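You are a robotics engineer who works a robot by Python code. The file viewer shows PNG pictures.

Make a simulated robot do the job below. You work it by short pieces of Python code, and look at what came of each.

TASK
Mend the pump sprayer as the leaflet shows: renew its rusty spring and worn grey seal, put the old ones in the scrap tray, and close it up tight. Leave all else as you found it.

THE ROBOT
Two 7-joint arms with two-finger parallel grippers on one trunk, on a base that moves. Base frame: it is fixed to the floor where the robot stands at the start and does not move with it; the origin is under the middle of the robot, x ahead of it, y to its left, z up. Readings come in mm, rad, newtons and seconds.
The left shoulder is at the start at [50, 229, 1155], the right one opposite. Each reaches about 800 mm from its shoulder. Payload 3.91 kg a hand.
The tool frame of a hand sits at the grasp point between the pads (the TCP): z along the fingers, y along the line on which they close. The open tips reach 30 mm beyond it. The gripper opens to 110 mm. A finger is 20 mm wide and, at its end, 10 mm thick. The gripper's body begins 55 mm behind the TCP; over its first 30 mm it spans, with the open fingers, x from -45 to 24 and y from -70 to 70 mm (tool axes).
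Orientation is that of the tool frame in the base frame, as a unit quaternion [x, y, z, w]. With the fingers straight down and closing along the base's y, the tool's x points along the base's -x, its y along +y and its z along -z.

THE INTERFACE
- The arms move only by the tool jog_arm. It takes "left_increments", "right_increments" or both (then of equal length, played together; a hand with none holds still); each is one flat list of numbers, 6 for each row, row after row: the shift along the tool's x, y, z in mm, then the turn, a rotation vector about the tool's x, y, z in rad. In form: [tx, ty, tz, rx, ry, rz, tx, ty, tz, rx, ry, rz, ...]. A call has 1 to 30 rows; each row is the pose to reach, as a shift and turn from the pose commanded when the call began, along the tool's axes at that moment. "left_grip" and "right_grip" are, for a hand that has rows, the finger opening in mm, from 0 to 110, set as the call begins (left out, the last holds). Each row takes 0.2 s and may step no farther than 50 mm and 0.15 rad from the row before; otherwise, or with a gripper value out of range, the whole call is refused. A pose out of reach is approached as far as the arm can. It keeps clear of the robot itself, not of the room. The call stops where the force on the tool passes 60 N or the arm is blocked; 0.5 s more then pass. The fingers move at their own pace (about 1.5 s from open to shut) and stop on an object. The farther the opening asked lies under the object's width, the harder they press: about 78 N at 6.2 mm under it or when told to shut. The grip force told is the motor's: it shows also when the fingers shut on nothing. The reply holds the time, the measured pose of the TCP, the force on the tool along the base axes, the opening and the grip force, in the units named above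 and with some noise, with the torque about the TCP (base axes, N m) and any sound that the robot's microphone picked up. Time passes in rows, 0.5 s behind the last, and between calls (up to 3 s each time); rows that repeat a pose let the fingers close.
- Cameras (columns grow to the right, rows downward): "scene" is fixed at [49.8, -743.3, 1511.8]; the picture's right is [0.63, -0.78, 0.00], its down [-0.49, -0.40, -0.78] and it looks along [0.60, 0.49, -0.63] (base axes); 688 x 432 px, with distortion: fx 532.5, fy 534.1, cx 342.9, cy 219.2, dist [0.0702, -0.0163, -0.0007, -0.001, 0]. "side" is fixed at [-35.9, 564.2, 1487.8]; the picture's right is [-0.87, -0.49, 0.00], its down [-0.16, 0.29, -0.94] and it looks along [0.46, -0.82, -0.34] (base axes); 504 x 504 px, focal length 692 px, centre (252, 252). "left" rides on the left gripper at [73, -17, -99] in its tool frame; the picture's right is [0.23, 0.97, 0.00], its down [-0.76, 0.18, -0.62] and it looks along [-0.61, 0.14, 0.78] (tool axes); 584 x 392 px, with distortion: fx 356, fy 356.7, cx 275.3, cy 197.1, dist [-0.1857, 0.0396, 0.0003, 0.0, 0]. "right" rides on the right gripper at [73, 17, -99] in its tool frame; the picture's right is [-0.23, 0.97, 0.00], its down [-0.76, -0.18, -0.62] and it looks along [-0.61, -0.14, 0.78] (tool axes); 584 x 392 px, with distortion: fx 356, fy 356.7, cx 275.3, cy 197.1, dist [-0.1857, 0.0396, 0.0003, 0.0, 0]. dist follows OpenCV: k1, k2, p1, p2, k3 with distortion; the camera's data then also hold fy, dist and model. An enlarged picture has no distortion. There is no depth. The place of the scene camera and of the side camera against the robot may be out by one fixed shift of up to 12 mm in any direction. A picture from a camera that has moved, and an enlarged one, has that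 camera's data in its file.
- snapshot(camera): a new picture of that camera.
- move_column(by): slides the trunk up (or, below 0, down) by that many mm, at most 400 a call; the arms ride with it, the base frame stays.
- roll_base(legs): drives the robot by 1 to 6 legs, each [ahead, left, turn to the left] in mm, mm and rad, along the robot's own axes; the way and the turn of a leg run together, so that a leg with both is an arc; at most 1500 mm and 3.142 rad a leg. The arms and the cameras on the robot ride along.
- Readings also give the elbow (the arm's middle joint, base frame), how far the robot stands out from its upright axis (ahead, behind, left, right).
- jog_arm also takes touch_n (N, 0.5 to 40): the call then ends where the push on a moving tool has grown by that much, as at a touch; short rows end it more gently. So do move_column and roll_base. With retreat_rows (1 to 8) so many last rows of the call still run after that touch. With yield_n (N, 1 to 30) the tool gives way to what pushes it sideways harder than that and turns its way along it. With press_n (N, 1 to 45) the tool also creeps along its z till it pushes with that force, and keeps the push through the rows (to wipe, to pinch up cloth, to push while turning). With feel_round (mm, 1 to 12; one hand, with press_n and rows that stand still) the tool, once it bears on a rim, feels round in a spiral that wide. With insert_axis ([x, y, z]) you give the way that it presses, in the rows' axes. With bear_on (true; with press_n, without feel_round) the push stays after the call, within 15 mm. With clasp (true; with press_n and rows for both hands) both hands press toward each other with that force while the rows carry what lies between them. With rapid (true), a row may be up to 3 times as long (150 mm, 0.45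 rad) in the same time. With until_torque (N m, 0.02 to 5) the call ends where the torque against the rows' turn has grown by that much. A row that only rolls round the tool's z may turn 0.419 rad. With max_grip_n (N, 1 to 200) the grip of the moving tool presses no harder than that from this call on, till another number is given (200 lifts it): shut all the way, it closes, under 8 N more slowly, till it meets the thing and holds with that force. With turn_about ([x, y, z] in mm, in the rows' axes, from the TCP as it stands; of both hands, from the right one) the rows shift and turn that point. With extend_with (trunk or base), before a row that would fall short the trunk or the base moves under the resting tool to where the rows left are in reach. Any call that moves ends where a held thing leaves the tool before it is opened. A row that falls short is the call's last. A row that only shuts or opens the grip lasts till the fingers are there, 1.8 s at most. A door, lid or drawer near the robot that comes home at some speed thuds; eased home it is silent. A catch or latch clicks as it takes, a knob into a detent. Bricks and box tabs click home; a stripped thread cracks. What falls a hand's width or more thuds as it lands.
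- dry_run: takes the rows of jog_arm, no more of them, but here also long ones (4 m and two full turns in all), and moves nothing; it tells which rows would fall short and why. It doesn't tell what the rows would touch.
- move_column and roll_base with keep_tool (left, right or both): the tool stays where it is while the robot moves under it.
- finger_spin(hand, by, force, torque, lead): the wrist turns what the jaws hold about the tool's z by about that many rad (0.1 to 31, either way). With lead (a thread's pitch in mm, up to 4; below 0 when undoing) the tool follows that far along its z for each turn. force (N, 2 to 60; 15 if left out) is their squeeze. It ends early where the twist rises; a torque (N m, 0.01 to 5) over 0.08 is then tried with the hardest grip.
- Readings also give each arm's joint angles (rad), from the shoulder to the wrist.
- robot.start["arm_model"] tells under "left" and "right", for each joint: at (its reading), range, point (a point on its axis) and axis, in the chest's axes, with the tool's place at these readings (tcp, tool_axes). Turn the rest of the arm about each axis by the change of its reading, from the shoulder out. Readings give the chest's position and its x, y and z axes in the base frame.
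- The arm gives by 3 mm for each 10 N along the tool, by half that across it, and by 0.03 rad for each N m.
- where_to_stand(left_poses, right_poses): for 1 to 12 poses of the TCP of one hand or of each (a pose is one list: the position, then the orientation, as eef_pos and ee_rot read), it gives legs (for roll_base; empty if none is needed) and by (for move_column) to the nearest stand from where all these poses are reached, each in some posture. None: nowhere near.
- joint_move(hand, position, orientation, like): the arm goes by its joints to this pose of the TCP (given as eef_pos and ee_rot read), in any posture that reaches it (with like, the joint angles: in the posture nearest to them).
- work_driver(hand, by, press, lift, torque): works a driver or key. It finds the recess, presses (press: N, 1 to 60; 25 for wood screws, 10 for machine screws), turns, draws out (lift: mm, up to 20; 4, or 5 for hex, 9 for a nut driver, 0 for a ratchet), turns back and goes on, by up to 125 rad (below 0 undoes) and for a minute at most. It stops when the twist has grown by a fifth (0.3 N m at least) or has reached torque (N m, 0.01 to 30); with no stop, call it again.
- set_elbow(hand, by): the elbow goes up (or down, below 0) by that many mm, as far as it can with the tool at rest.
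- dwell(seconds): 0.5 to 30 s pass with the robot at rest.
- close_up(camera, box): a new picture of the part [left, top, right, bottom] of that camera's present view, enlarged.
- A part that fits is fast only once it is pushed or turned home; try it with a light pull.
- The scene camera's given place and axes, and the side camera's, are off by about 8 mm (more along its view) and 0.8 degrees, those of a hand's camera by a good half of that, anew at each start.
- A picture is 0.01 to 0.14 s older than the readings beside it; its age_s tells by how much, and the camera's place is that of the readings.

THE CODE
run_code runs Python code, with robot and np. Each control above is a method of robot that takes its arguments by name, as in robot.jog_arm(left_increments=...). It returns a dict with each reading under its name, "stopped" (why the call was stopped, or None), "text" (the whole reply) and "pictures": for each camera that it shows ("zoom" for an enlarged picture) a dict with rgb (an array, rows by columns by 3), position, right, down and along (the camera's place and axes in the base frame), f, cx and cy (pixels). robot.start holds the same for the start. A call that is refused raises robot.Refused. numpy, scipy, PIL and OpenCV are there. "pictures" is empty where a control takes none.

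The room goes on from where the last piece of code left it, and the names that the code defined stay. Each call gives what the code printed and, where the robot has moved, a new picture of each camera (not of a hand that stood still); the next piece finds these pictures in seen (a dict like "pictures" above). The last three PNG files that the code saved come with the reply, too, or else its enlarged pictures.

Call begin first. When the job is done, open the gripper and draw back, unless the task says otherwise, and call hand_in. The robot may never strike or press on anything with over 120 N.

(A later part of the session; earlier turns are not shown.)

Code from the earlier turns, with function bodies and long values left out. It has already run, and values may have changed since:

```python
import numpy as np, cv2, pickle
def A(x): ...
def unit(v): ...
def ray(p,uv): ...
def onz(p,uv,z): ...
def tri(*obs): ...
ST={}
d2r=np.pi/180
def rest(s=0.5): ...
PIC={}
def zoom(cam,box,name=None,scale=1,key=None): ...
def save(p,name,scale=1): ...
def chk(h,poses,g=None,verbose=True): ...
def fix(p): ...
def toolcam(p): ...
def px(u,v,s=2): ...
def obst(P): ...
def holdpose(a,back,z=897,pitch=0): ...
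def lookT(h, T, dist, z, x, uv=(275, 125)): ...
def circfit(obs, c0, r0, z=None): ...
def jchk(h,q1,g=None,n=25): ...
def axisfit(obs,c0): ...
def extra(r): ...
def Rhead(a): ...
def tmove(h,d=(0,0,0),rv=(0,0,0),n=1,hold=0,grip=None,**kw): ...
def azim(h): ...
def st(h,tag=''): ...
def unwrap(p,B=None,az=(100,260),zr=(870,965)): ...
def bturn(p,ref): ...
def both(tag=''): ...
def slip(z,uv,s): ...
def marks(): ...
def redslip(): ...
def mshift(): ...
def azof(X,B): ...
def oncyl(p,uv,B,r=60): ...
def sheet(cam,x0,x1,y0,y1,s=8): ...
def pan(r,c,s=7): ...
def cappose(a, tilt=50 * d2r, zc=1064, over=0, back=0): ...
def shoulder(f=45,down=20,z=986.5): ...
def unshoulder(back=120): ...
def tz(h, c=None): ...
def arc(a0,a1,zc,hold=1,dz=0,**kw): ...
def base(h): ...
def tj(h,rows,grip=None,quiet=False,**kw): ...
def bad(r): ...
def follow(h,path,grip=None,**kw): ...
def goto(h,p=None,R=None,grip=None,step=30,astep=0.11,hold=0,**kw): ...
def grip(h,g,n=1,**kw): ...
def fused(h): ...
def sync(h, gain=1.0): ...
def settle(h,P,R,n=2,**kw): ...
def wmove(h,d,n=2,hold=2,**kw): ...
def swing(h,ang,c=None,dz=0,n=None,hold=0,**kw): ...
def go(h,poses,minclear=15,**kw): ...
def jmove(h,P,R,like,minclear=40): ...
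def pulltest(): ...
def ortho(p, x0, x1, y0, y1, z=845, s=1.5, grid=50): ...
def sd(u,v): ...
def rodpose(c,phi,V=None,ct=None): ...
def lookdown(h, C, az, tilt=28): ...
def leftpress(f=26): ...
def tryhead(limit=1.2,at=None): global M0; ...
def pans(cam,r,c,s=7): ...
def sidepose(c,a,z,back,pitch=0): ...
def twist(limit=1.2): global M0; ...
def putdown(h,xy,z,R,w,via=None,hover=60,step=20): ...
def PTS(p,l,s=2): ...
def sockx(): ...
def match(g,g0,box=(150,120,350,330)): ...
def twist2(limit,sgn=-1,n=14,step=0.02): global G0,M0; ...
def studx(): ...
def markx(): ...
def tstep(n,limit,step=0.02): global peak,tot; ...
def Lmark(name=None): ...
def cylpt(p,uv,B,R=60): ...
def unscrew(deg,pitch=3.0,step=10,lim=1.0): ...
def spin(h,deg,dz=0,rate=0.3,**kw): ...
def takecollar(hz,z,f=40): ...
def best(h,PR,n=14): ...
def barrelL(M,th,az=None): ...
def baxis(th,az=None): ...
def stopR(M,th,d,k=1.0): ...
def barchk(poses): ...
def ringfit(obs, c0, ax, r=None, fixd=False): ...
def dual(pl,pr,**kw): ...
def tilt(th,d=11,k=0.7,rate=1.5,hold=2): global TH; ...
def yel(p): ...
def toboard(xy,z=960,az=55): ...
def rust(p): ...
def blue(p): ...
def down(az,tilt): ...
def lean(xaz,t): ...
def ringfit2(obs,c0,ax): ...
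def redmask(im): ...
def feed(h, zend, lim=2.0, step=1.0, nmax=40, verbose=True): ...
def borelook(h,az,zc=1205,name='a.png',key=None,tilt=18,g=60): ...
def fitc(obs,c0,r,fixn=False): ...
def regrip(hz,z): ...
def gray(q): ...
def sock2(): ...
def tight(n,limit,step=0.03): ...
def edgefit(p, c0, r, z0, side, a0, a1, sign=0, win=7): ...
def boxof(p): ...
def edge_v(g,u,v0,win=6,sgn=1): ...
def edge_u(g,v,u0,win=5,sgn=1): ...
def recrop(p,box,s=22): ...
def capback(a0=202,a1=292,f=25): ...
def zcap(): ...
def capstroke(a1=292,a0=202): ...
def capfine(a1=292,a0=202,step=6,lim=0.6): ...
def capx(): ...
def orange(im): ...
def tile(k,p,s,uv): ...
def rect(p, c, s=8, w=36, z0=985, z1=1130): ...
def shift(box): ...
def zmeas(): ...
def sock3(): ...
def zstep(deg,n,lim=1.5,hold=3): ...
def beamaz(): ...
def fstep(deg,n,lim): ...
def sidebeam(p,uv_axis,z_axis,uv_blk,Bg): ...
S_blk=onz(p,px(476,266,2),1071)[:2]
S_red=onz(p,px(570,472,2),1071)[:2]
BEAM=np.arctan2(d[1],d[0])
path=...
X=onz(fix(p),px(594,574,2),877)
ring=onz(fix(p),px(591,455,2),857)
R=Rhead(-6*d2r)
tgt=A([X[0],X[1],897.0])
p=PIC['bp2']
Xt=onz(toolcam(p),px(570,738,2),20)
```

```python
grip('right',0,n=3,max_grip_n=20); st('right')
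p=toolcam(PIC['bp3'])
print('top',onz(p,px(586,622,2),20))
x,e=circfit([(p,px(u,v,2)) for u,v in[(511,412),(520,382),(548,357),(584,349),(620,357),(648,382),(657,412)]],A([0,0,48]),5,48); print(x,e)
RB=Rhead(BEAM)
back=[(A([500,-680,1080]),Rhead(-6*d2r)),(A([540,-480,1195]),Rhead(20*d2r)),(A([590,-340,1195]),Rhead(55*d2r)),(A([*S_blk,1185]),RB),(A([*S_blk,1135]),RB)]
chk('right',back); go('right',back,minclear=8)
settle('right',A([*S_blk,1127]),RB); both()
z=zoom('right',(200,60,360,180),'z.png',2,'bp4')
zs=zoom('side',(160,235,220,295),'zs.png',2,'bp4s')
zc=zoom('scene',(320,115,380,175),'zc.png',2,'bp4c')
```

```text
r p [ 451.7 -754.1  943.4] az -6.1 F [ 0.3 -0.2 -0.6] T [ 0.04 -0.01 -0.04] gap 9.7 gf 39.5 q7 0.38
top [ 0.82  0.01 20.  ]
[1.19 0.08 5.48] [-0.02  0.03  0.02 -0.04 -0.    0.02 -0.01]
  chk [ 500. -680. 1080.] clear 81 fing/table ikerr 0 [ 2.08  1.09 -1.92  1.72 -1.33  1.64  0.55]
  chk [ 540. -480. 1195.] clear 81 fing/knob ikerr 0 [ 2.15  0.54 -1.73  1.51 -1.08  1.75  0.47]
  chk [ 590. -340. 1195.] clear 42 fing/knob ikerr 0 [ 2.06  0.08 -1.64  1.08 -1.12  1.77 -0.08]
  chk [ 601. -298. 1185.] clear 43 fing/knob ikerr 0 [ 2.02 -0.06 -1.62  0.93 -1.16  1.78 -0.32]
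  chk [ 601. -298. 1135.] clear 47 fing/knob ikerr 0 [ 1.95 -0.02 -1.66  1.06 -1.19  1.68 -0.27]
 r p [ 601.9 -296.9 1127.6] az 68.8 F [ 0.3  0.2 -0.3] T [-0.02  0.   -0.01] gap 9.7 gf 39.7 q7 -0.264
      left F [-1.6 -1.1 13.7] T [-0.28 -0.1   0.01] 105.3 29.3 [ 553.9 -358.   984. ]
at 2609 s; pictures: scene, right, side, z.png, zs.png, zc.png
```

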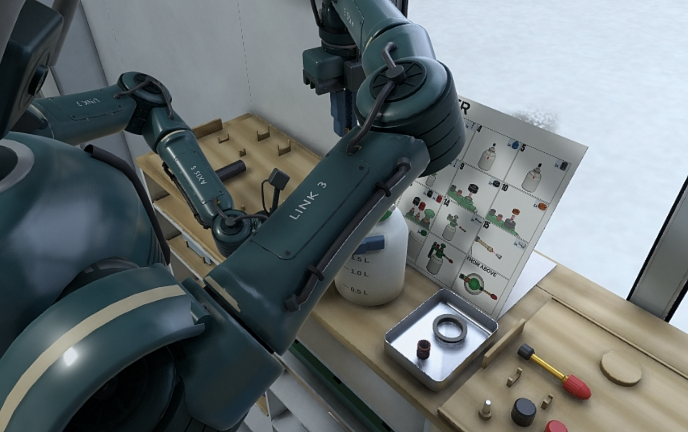

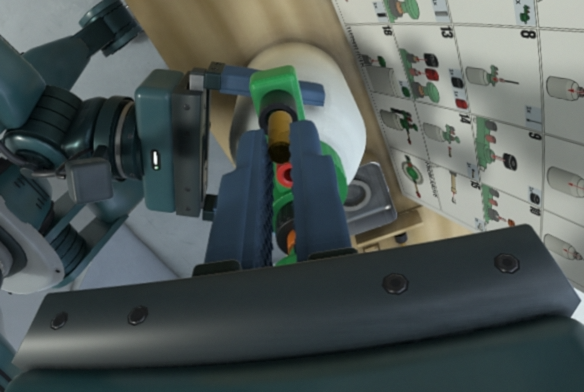

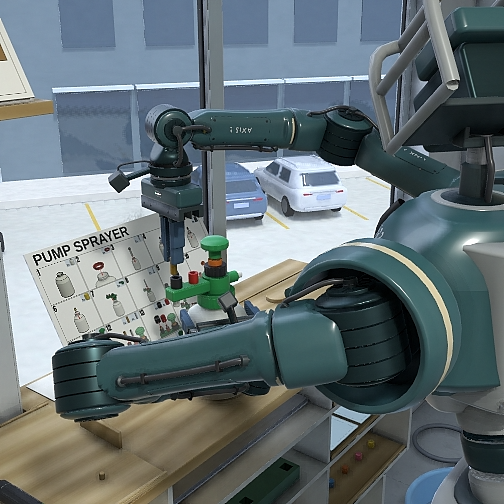

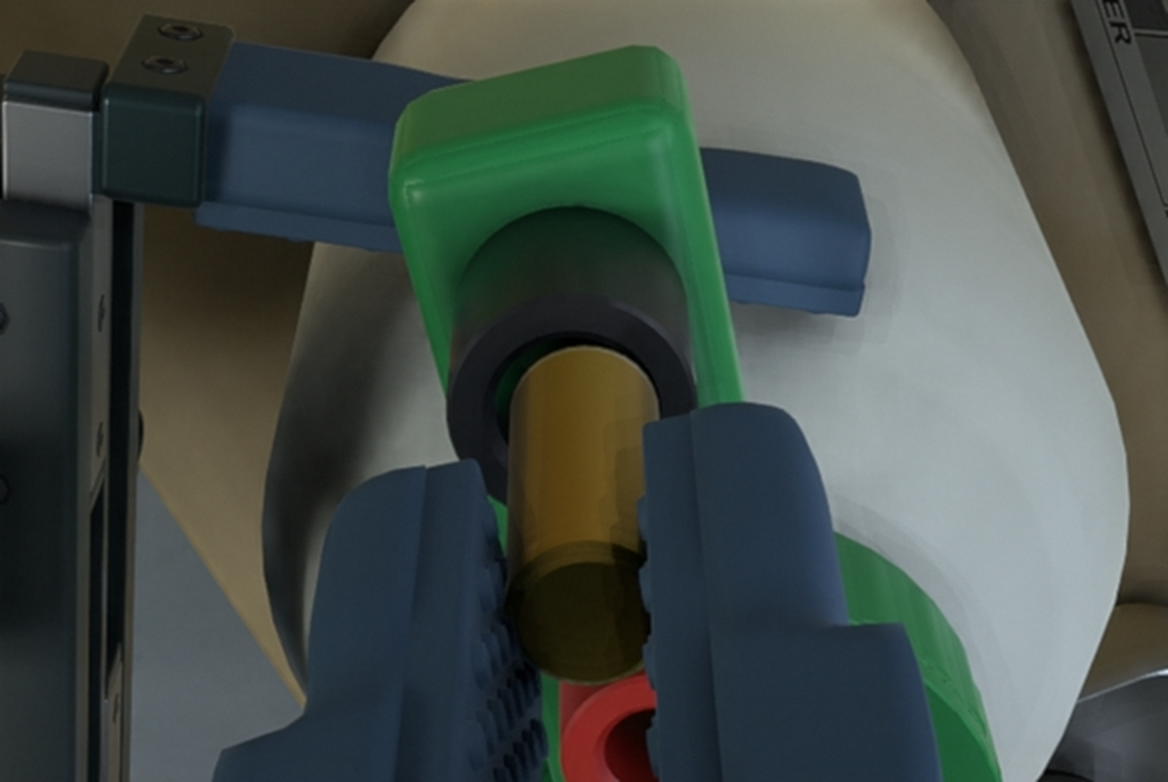

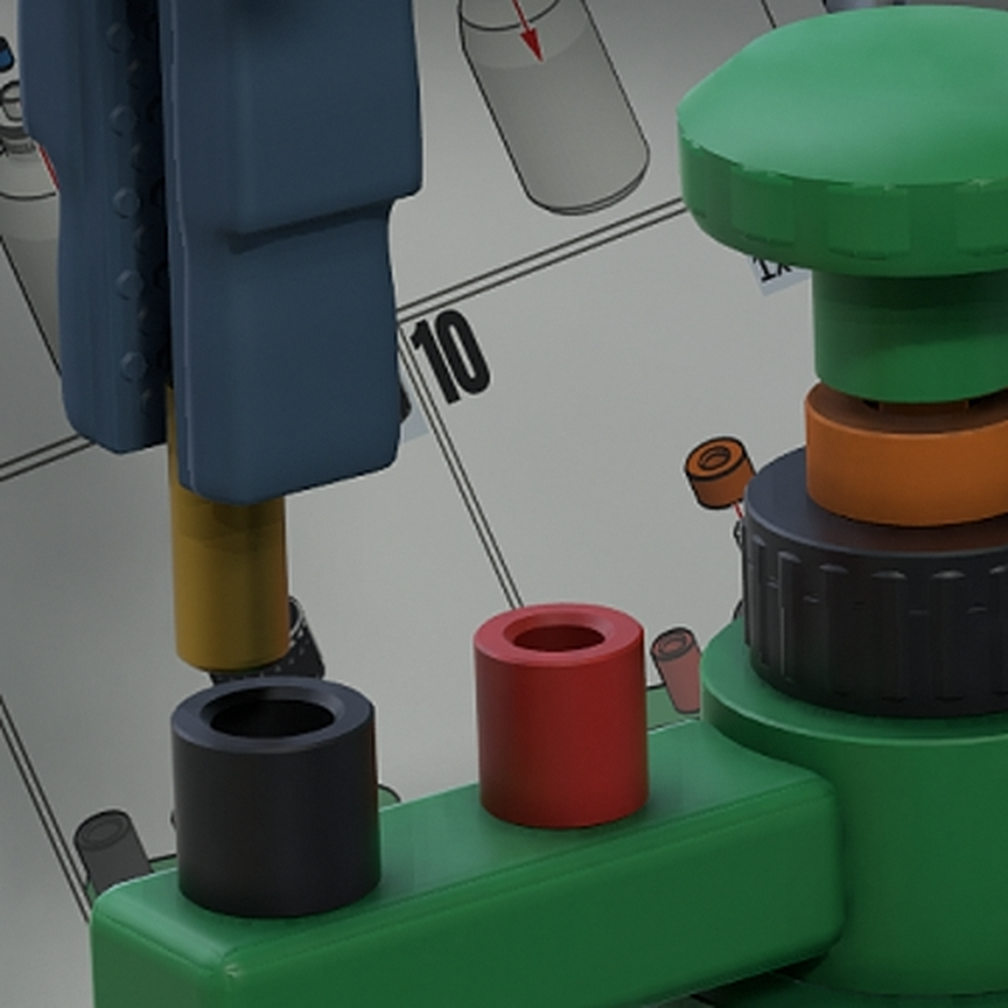

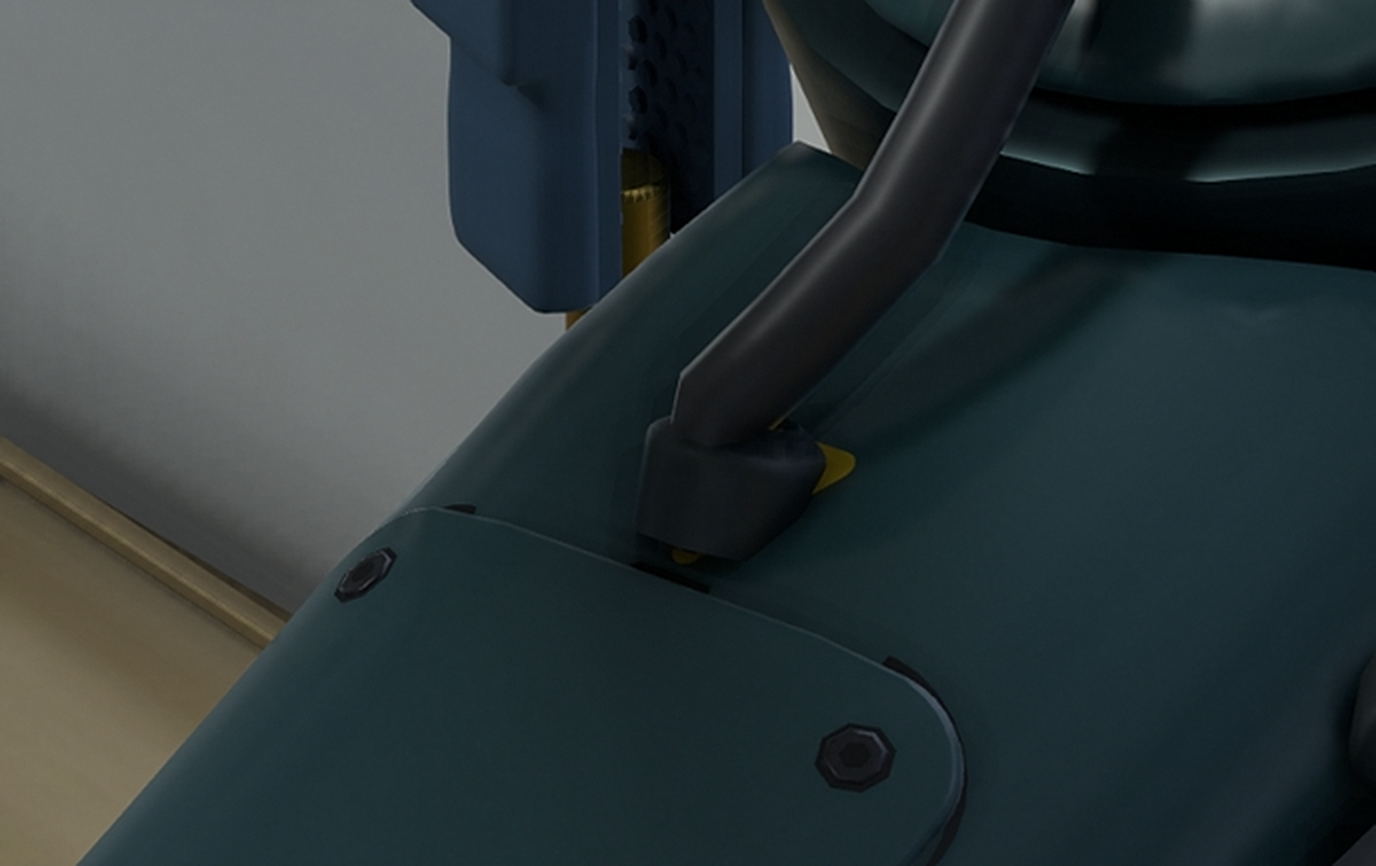

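```python
p=toolcam(PIC['bp4'])
x,e=circfit([(p,px(u,v,2)) for u,v in[(447,410),(462,355),(510,310),(575,292),(640,310),(683,355),(696,405),(462,462)]],A([0,0,55]),10,55); print(x,e)
def sideoff(p,u_part,u_tgt,v,X,s=2):
    p=fix(p); o,d1=ray(p,px(u_part,v,s)); o,d2=ray(p,px(u_tgt,v,s)); D=np.linalg.norm(X[:2]-o[:2])
    n=unit(A([-d1[1],d1[0]])); return n,(unit(d2[:2])-unit(d1[:2]))@n*D
n,off=sideoff(PIC['bp4s'],233,274,680,A([*S_blk,1071])); print(n,off)
R=base('right')[1]
dt=A([x[0]-1.19,x[1]-0.08,0]); dw=R@dt; print('cam says',dt,dw,'along n',dw[:2]@n)
# solve: tool-y from the hand camera, n from the side camera
Mx=A([R[:2,1],n]); sol=np.linalg.solve(Mx,[dt[1],off]); print(sol)
d=(sol+dw[:2])/2
wmove('right',(d[0],d[1],-4),n=2,hold=3); st('right')
z=zoom('right',(200,60,360,180),'z.png',2,'bp4')
zs=zoom('side',(160,250,205,295),'zs.png',2,'bp4s')
```

```text
[-1.64 -1.45  9.75] [ 0.03 -0.06 -0.12  0.09  0.09 -0.02 -0.07  0.05]
[0.8 0.6] -3.984296502970179
cam says [-2.83 -1.53  0.  ] [-2.46 -2.07  0.  ] along n -3.210882172119973
[-2.79 -2.92]
 r p [ 600.  -300.1 1120.7] az 68.8 F [ 0.1 -0.2  0.4] T [-0.01 -0.04  0.01] gap 9.7 gf 39.5 q7 -0.253
at 2610 s; pictures: scene, right, side, z.png, zs.png
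```

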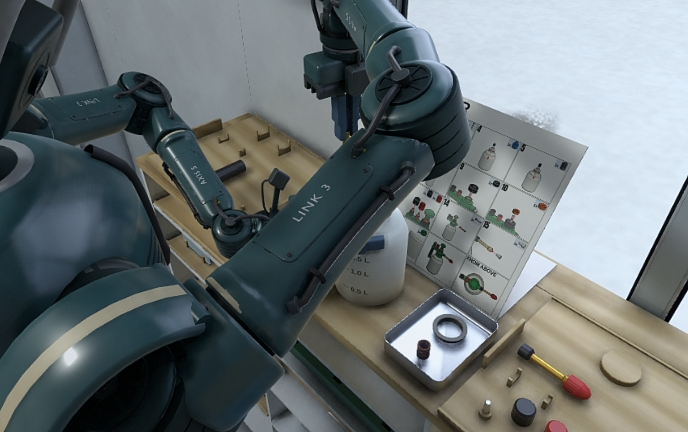

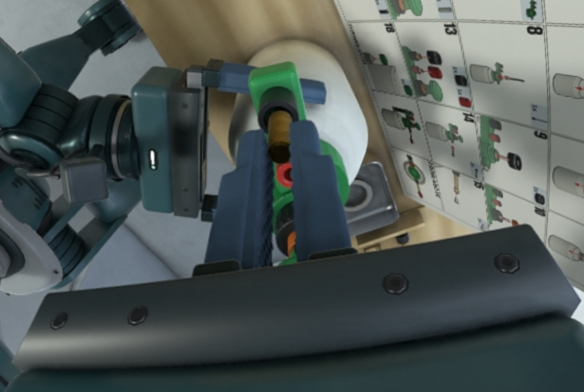

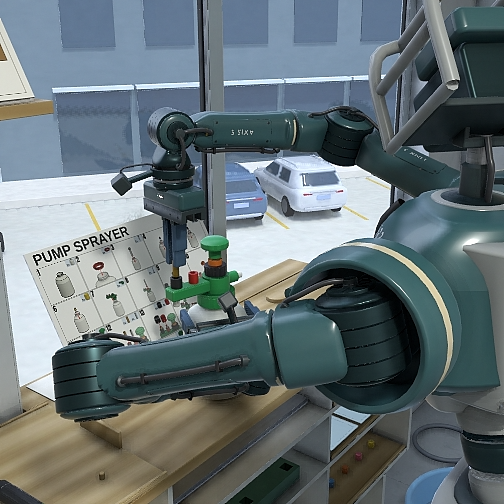

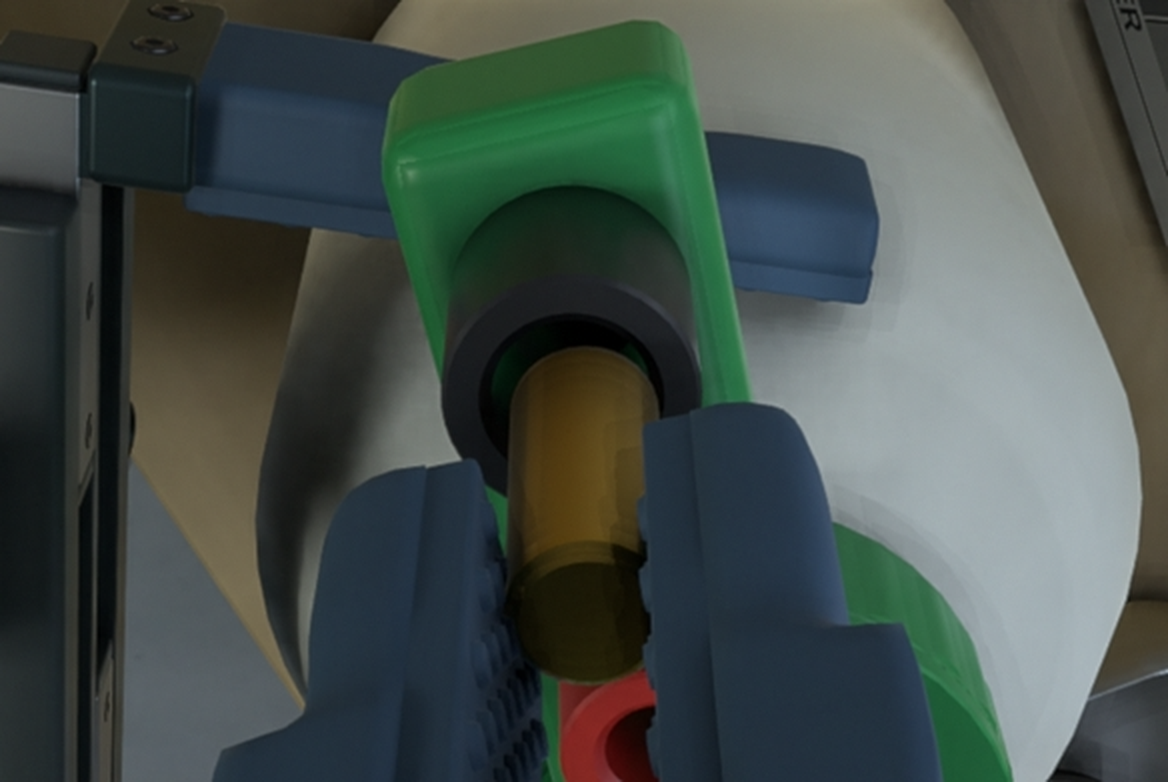

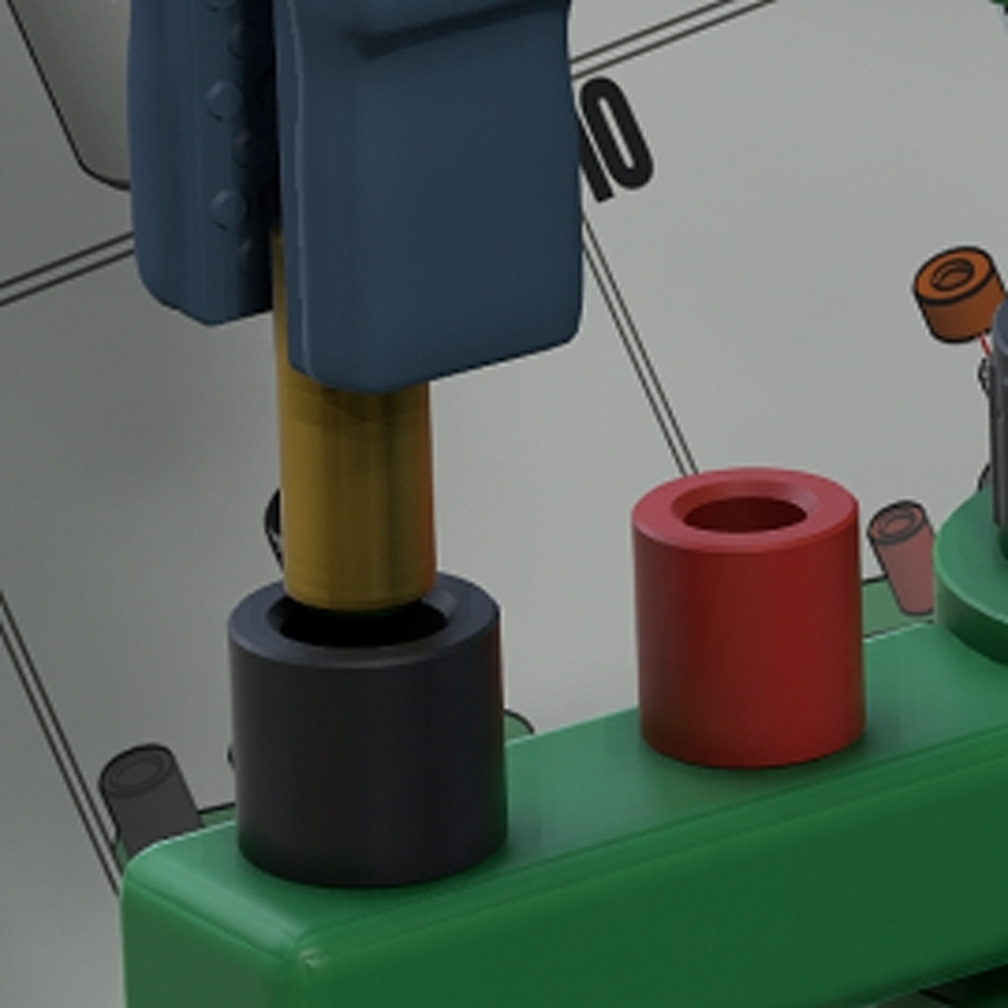

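```python
p=toolcam(PIC['bp4'])
x,e=circfit([(p,px(u,v,2)) for u,v in[(441,400),(457,342),(505,295),(572,277),(640,295),(686,342),(701,395),(460,460)]],A([0,0,51]),10,51); print(x,e)
tmove('right',(0.4,-1.2,0),n=1,hold=2)
ok=feed('right',1103.0,lim=2.5,step=1.5); print(ok); both()
zs=zoom('side',(160,250,205,295),'zs.png',2,'bp4s')
```

```text
[ 1.15 -0.91  9.88] [ 0.01 -0.07 -0.03  0.07  0.05 -0.05 -0.02  0.05]
   [ 599.4 -300.3 1121.7] [-0.3  0.1  0.2] [0.02, 0.0, -0.01]
   [ 597.3 -299.7 1119. ] [0.4 0.6 0.6] [0.02, -0.02, 0.02]
   [ 597.4 -299.8 1118.7] [2.  0.9 2.5] [0.05, -0.03, 0.01]
   [ 598.9 -301.1 1118.6] [2.3 1.2 4. ] [0.07, -0.03, 0.0]
   [ 599.5 -301.  1114.5] [ 0.2 -0.5 -0.6] [0.02, 0.02, -0.03]
   [ 599.5 -298.6 1114. ] [ 0.4  0.3 -0.2] [-0.01, 0.02, 0.01]
   [ 599.1 -299.7 1111.4] [ 0.9 -1.1  0.3] [-0.02, -0.09, -0.03]
   [ 598.7 -299.4 1109.8] [1.1 0.4 1.1] [0.02, -0.07, -0.02]
   [ 599.  -299.4 1108.3] [ 0.6 -0.6 -0.8] [-0.02, 0.03, 0.0]
   [ 597.8 -299.1 1108. ] [ 0.3 -0.4  0.7] [-0.04, -0.04, 0.01]
   [ 598.4 -299.2 1106.4] [ 0.6 -0.6  0.2] [0.01, 0.0, -0.01]
   [ 598.7 -298.8 1105.2] [ 1.2 -1.1 -0.5] [-0.03, -0.05, -0.02]
   [ 598.  -299.2 1101.8] [ 0.6 -0.3  0.3] [-0.01, -0.02, 0.01]
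   [ 598.1 -299.2 1101.8] [0.4 1.1 1. ] [0.02, -0.08, 0.01]
True
 r p [ 598.1 -299.2 1101.8] az 69.0 F [0.4 1.1 1. ] T [ 0.02 -0.08  0.01] gap 9.7 gf 39.5 q7 -0.232
      left F [-1.5  0.1 13. ] T [-0.25 -0.16  0.03] 105.3 30.0 [ 553.9 -358.1  984. ]
at 2621 s; pictures: scene, right, side, zs.png
```

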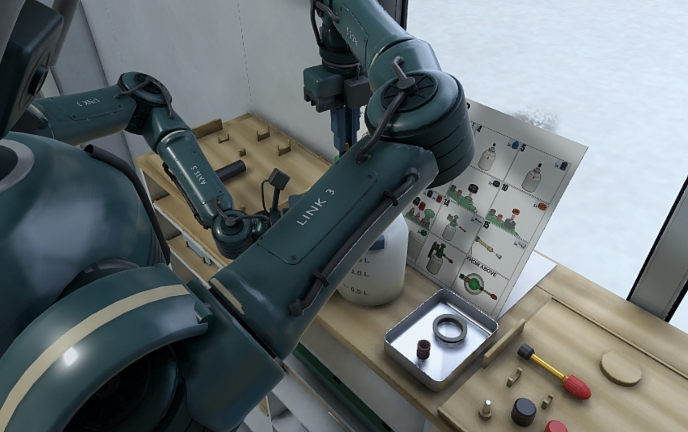

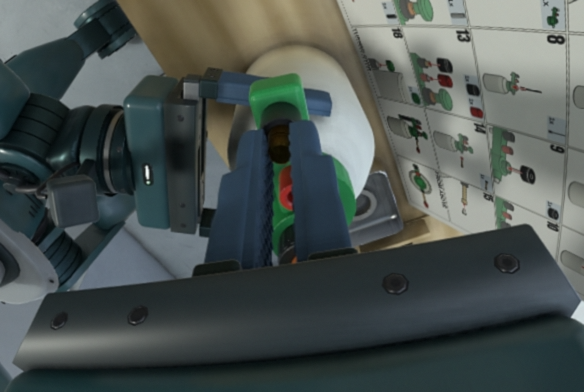

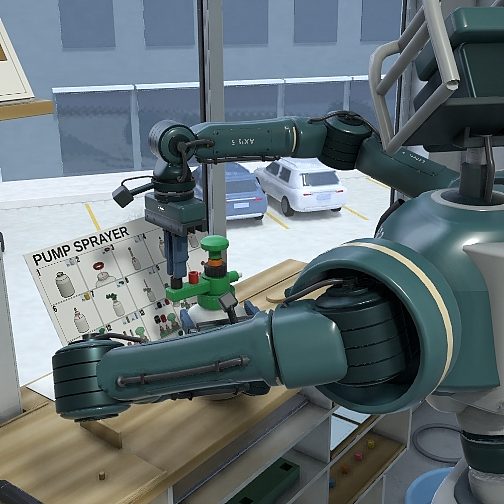

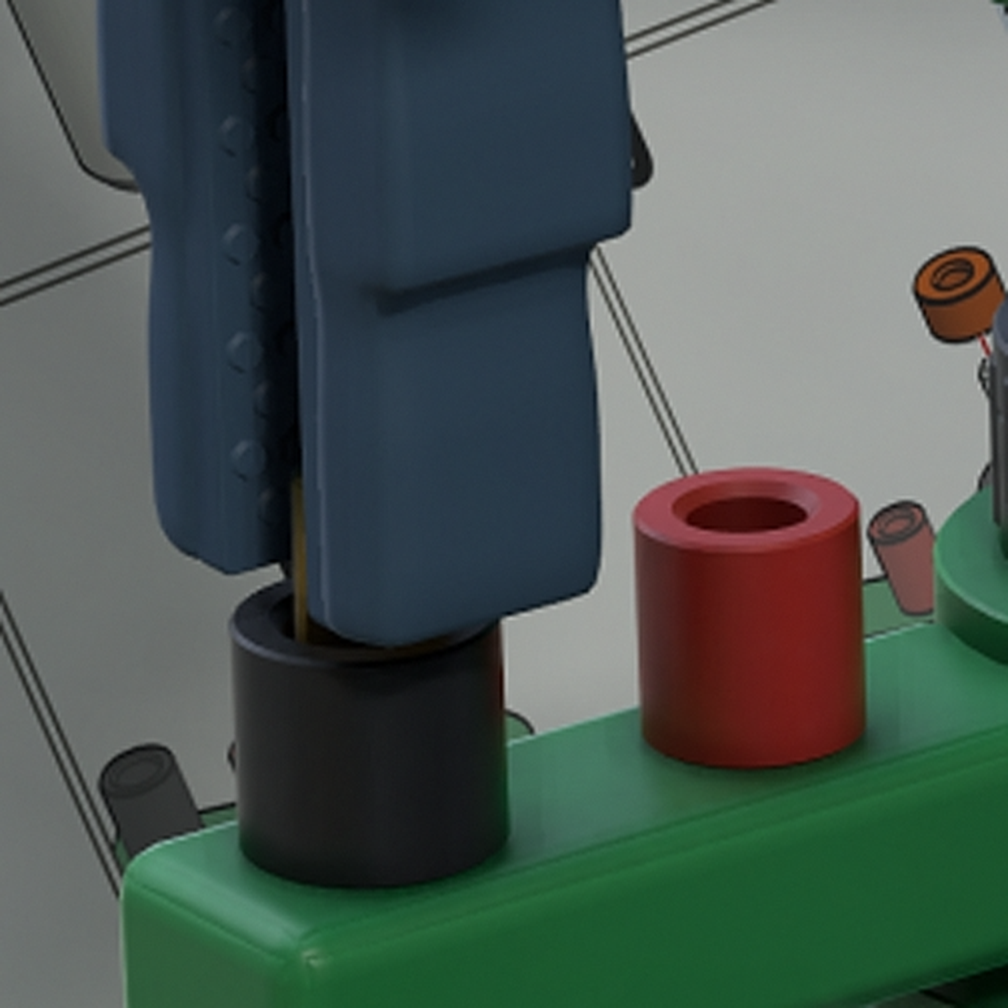

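```python
ok=feed('right',1100.5,lim=2.5,step=0.8); print(ok)
r=grip('right',16,n=5,max_grip_n=6); print(extra(r)); grip('right',20,n=2)
wmove('right',(0,0,22),n=4,hold=1); st('right')
zs=zoom('side',(160,250,205,295),None,2,'bp5s')
save(np.hstack([zs['rgb'],PIC['pins']['rgb'] if PIC['pins']['rgb'].shape==zs['rgb'].shape else zs['rgb']]),'zs.png',1.5)
```

```text
[ 597.8 -299.1 1101.7] [2.7 0.4 3.2] [-0.01, -0.08, -0.03]
   bears [1.9 0.1 3.1]
False
[]
 r p [ 599.  -298.5 1123. ] az 68.8 F [-0.1  0.6 -0.4] T [0.01 0.03 0.  ] gap 19.5 gf 0.1 q7 -0.25
at 2626 s; pictures: scene, right, side, zs.png
```

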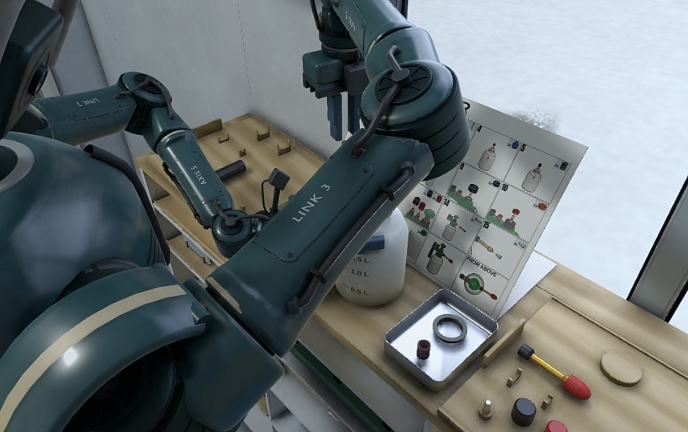

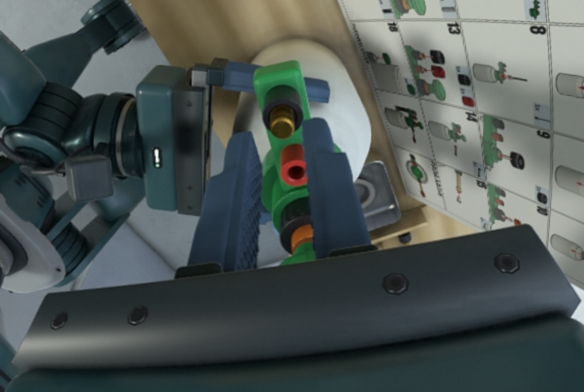

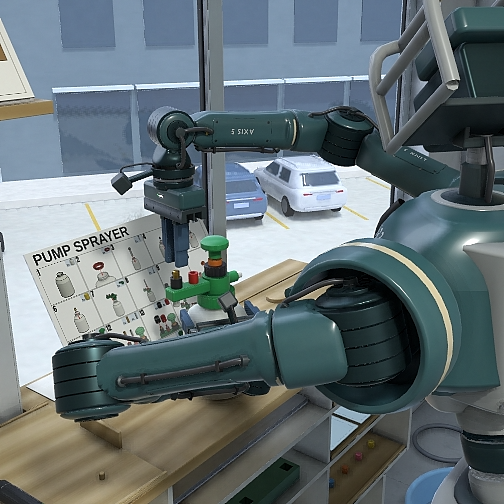

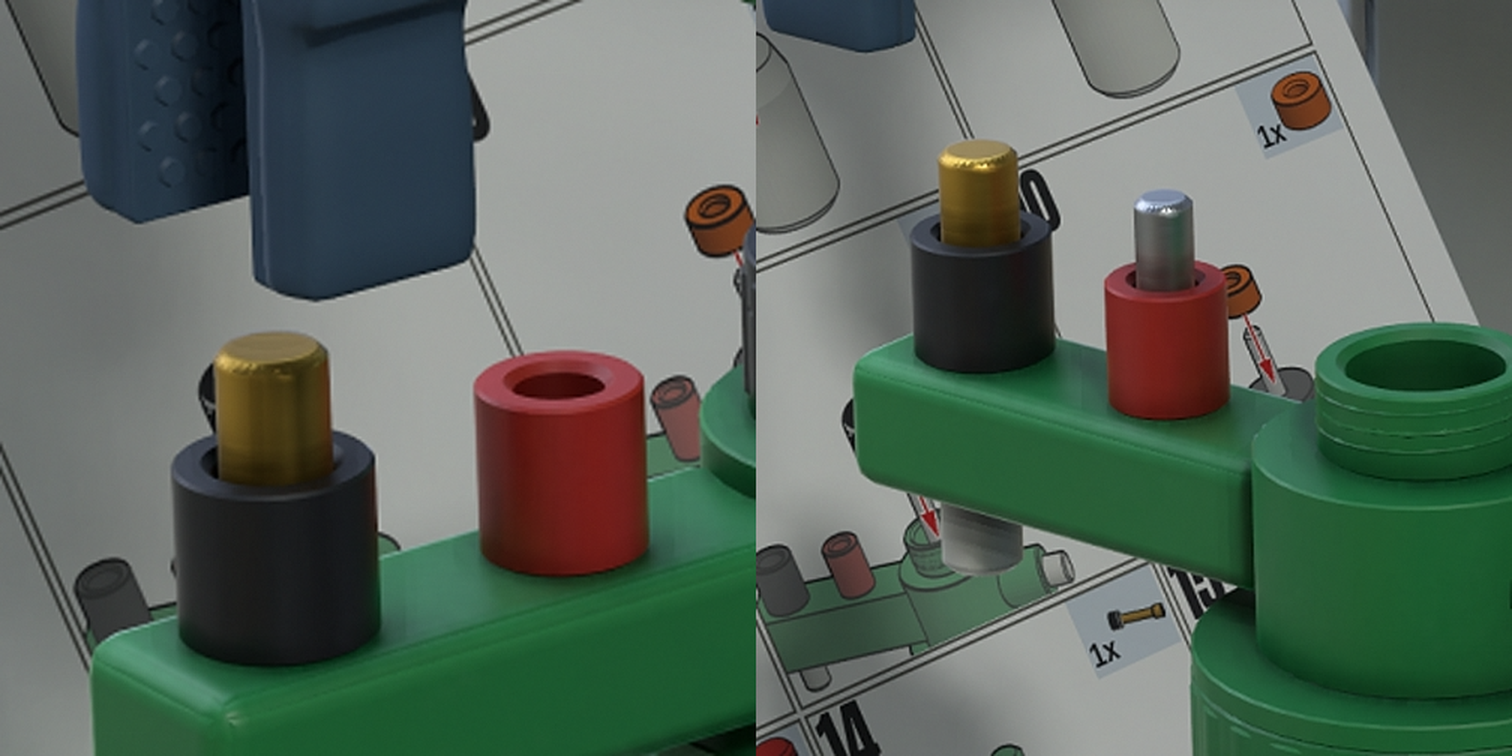

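```python
def toboard(P,R,g):
    path=[(A([*base('right')[0][:2],1185]),base('right')[1]),(A([585,-345,1190]),Rhead(50*d2r)),(A([540,-480,1185]),Rhead(15*d2r)),(A([500,-660,1080]),R),(A([P[0],P[1],P[2]+40]),R)]
    go('right',path[:1],minclear=3); go('right',path[1:],minclear=10,grip=g); settle('right',A(P),R)
def tohead(S,z):
    back=[(A([*base('right')[0][:2],990]),base('right')[1]),(A([500,-660,1080]),Rhead(-6*d2r)),(A([540,-480,1200]),Rhead(20*d2r)),(A([590,-340,1200]),Rhead(55*d2r)),(A([*S,1190]),RB),(A([*S,z+8]),RB)]
    go('right',back,minclear=6); settle('right',A([*S,z]),RB); both()
toboard([468.5,-645.2,924],Rhead(-6*d2r),20); both()
z=zoom('right',(180,30,380,164),'z.png',2,'gp1n')
```

```text
r p [ 466.9 -644.6  924.4] az -6.1 F [0.4 0.8 0.3] T [ 0.03 -0.02  0.02] gap 19.5 gf 0.0 q7 0.738
      left F [-0.1 -0.1 13.2] T [-0.23 -0.12  0.  ] 105.2 29.2 [ 554.  -358.1  984. ]
at 2635 s; pictures: scene, right, side, z.png
```

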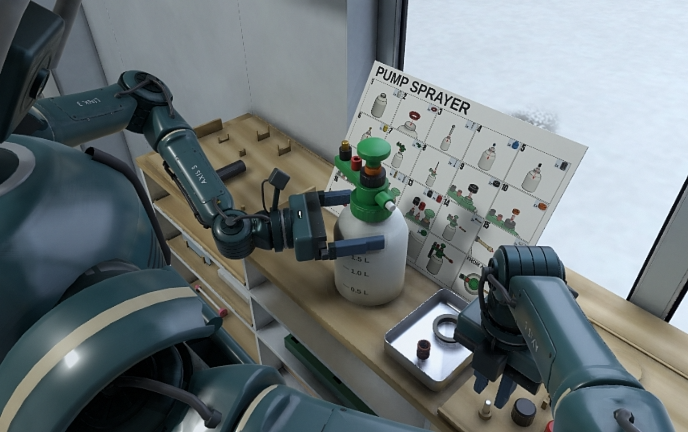

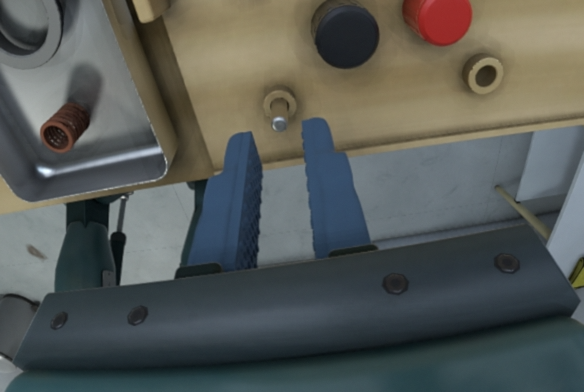

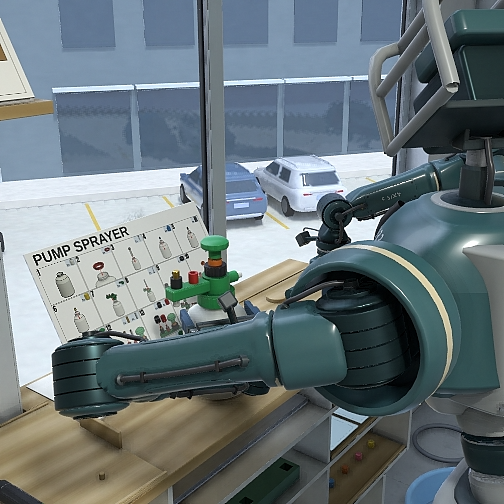

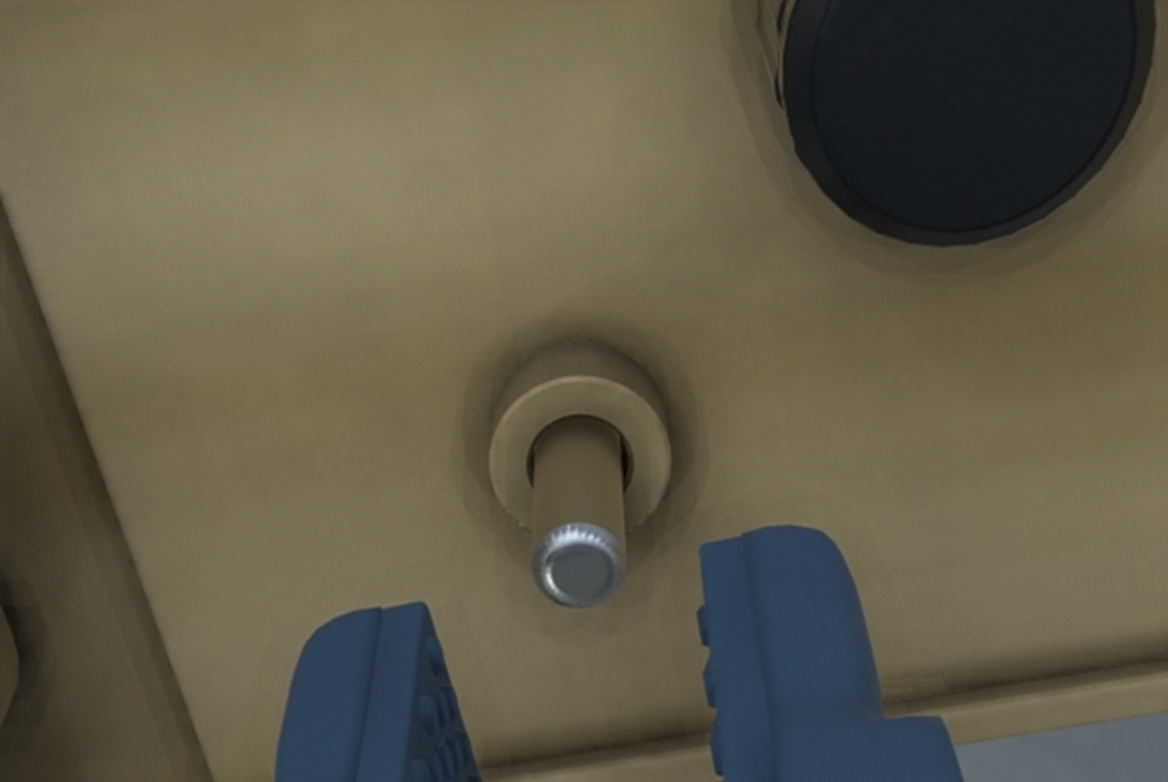

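```python
p=PIC['gp1n']; Xt=onz(toolcam(p),px(579,571,2),924.3-877); print(Xt,onz(fix(p),px(579,571,2),877))
P,R=base('right'); tgt=P+R@A([Xt[0],Xt[1],0]); tgt[2]=897.0
goto('right',tgt+A([0,0,18]),R,grip=18,hold=1)
r=goto('right',tgt,R,step=4,touch_n=2.5); rest(); st('right')
z=zoom('right',(200,60,360,180),'z.png',2,'gp2n')
```

```text
[-0.17 -0.56 47.3 ] [ 467.22 -644.94  877.  ]
 r p [ 468.4 -644.8  896.8] az -6.1 F [-0.6 -0.7 -0.5] T [-0.01  0.03 -0.02] gap 21.3 gf 0.0 q7 0.747
at 2638 s; pictures: scene, right, side, z.png
```

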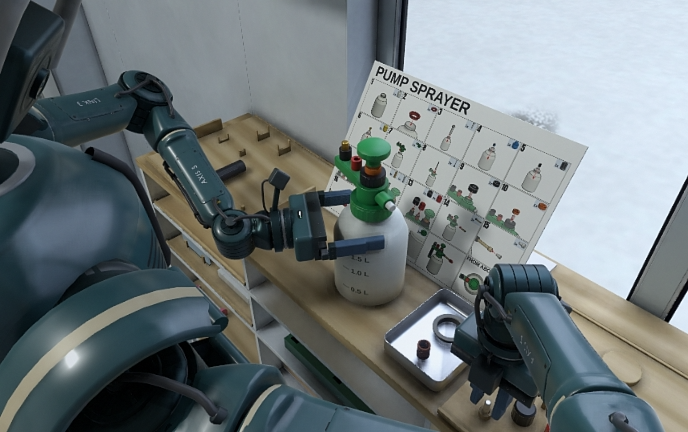

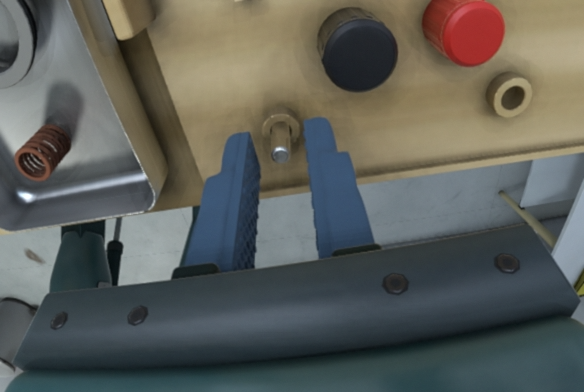

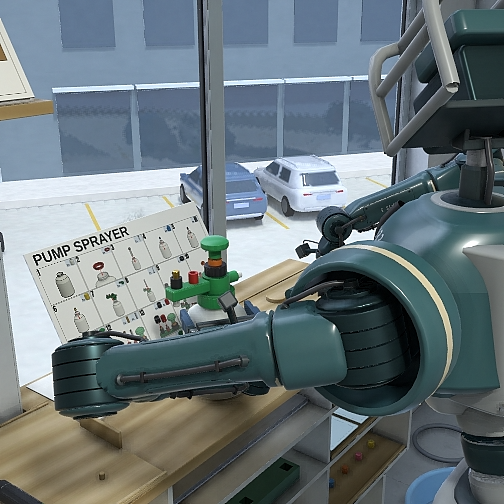

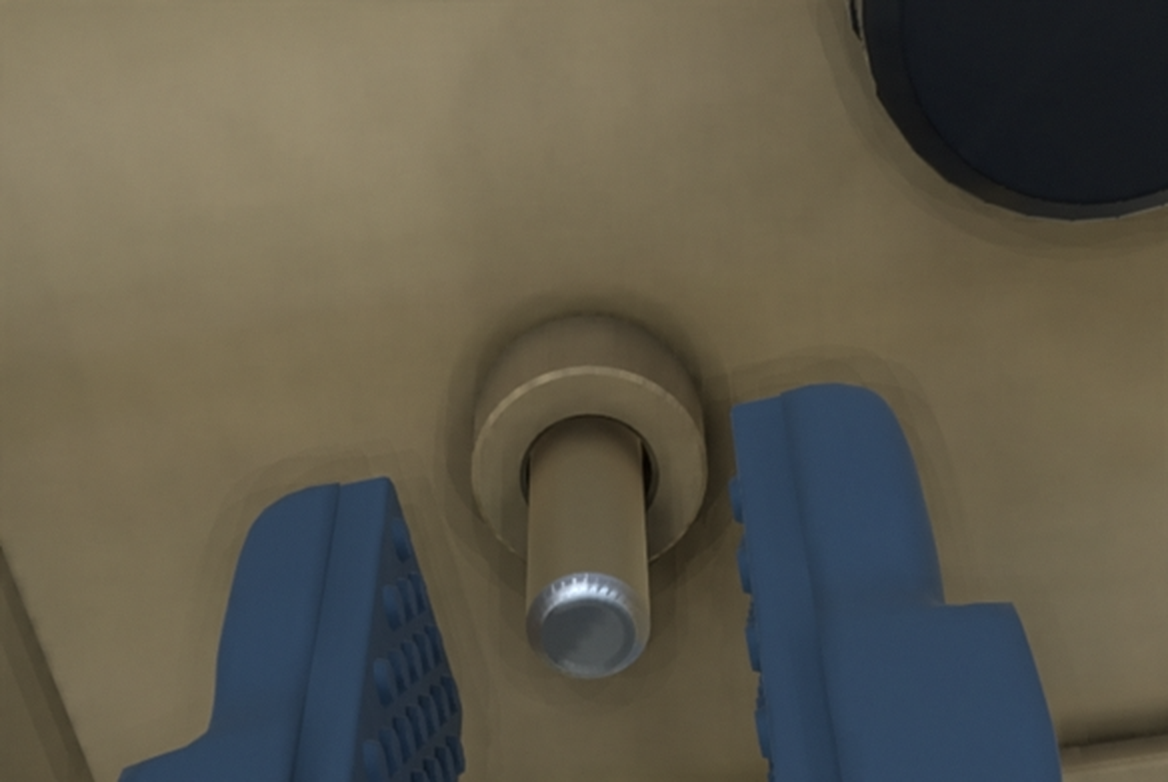

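```python
grip('right',0,n=7,max_grip_n=6); st('right'); grip('right',1,n=3,max_grip_n=12); st('right')
for i in range(4):
    wmove('right',(0,0,4),n=1,hold=1); st('right')
wmove('right',(0,0,30),n=4,hold=1); grip('right',0,n=3,max_grip_n=16); st('right')
z=zoom('right',(200,60,360,180),'z0.png',2,'gp3n')
assert ST['right_finger_gap']>5
S_red2=S_red+A([-1.0,-0.8])
tohead(S_red2,1127)
z=zoom('right',(200,60,360,180),'z.png',2,'gp4')
zs=zoom('side',(170,245,215,290),'zs.png',2,'gp4s')
```

```text
r p [ 468.5 -644.5  896.6] az -6.1 F [ 1.4 -0.5  1.9] T [-0.03 -0.03 -0.01] gap 6.8 gf 39.5 q7 0.749
 r p [ 468.4 -644.5  896.6] az -6.1 F [ 2.4 -0.3  1.9] T [-0.03 -0.06  0.01] gap 6.8 gf 39.9 q7 0.75
 r p [ 468.4 -645.   899.3] az -6.0 F [-0.3  0.  -0.3] T [0.01 0.02 0.02] gap 6.8 gf 39.6 q7 0.745
 r p [ 467.1 -646.8  903.2] az -5.8 F [-0.2  0.7  0. ] T [ 0.03  0.02 -0.02] gap 6.8 gf 39.5 q7 0.744
 r p [ 468.2 -645.3  906.2] az -5.8 F [-0.1  0.1 -0.5] T [-0.01 -0.03 -0.02] gap 6.8 gf 39.0 q7 0.742
 r p [ 467.9 -645.5  912.3] az -6.0 F [ 0.1 -0.1 -1. ] T [-0.04  0.02 -0.01] gap 6.8 gf 39.2 q7 0.742
 r p [ 467.6 -643.6  943.7] az -6.0 F [-0.9  0.1  0. ] T [-0.02  0.01 -0.03] gap 6.8 gf 39.6 q7 0.735
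 r p [ 585.3 -330.1 1126.5] az 68.7 F [-0.1 -0.2 -0.8] T [ 0.   -0.02  0.02] gap 6.8 gf 39.2 q7 -0.227
      left F [ 0.4 -0.3 12.8] T [-0.29 -0.11 -0.05] 105.2 29.6 [ 554.2 -358.2  984. ]
at 2657 s; pictures: scene, right, side, z0.png, z.png, zs.png
```

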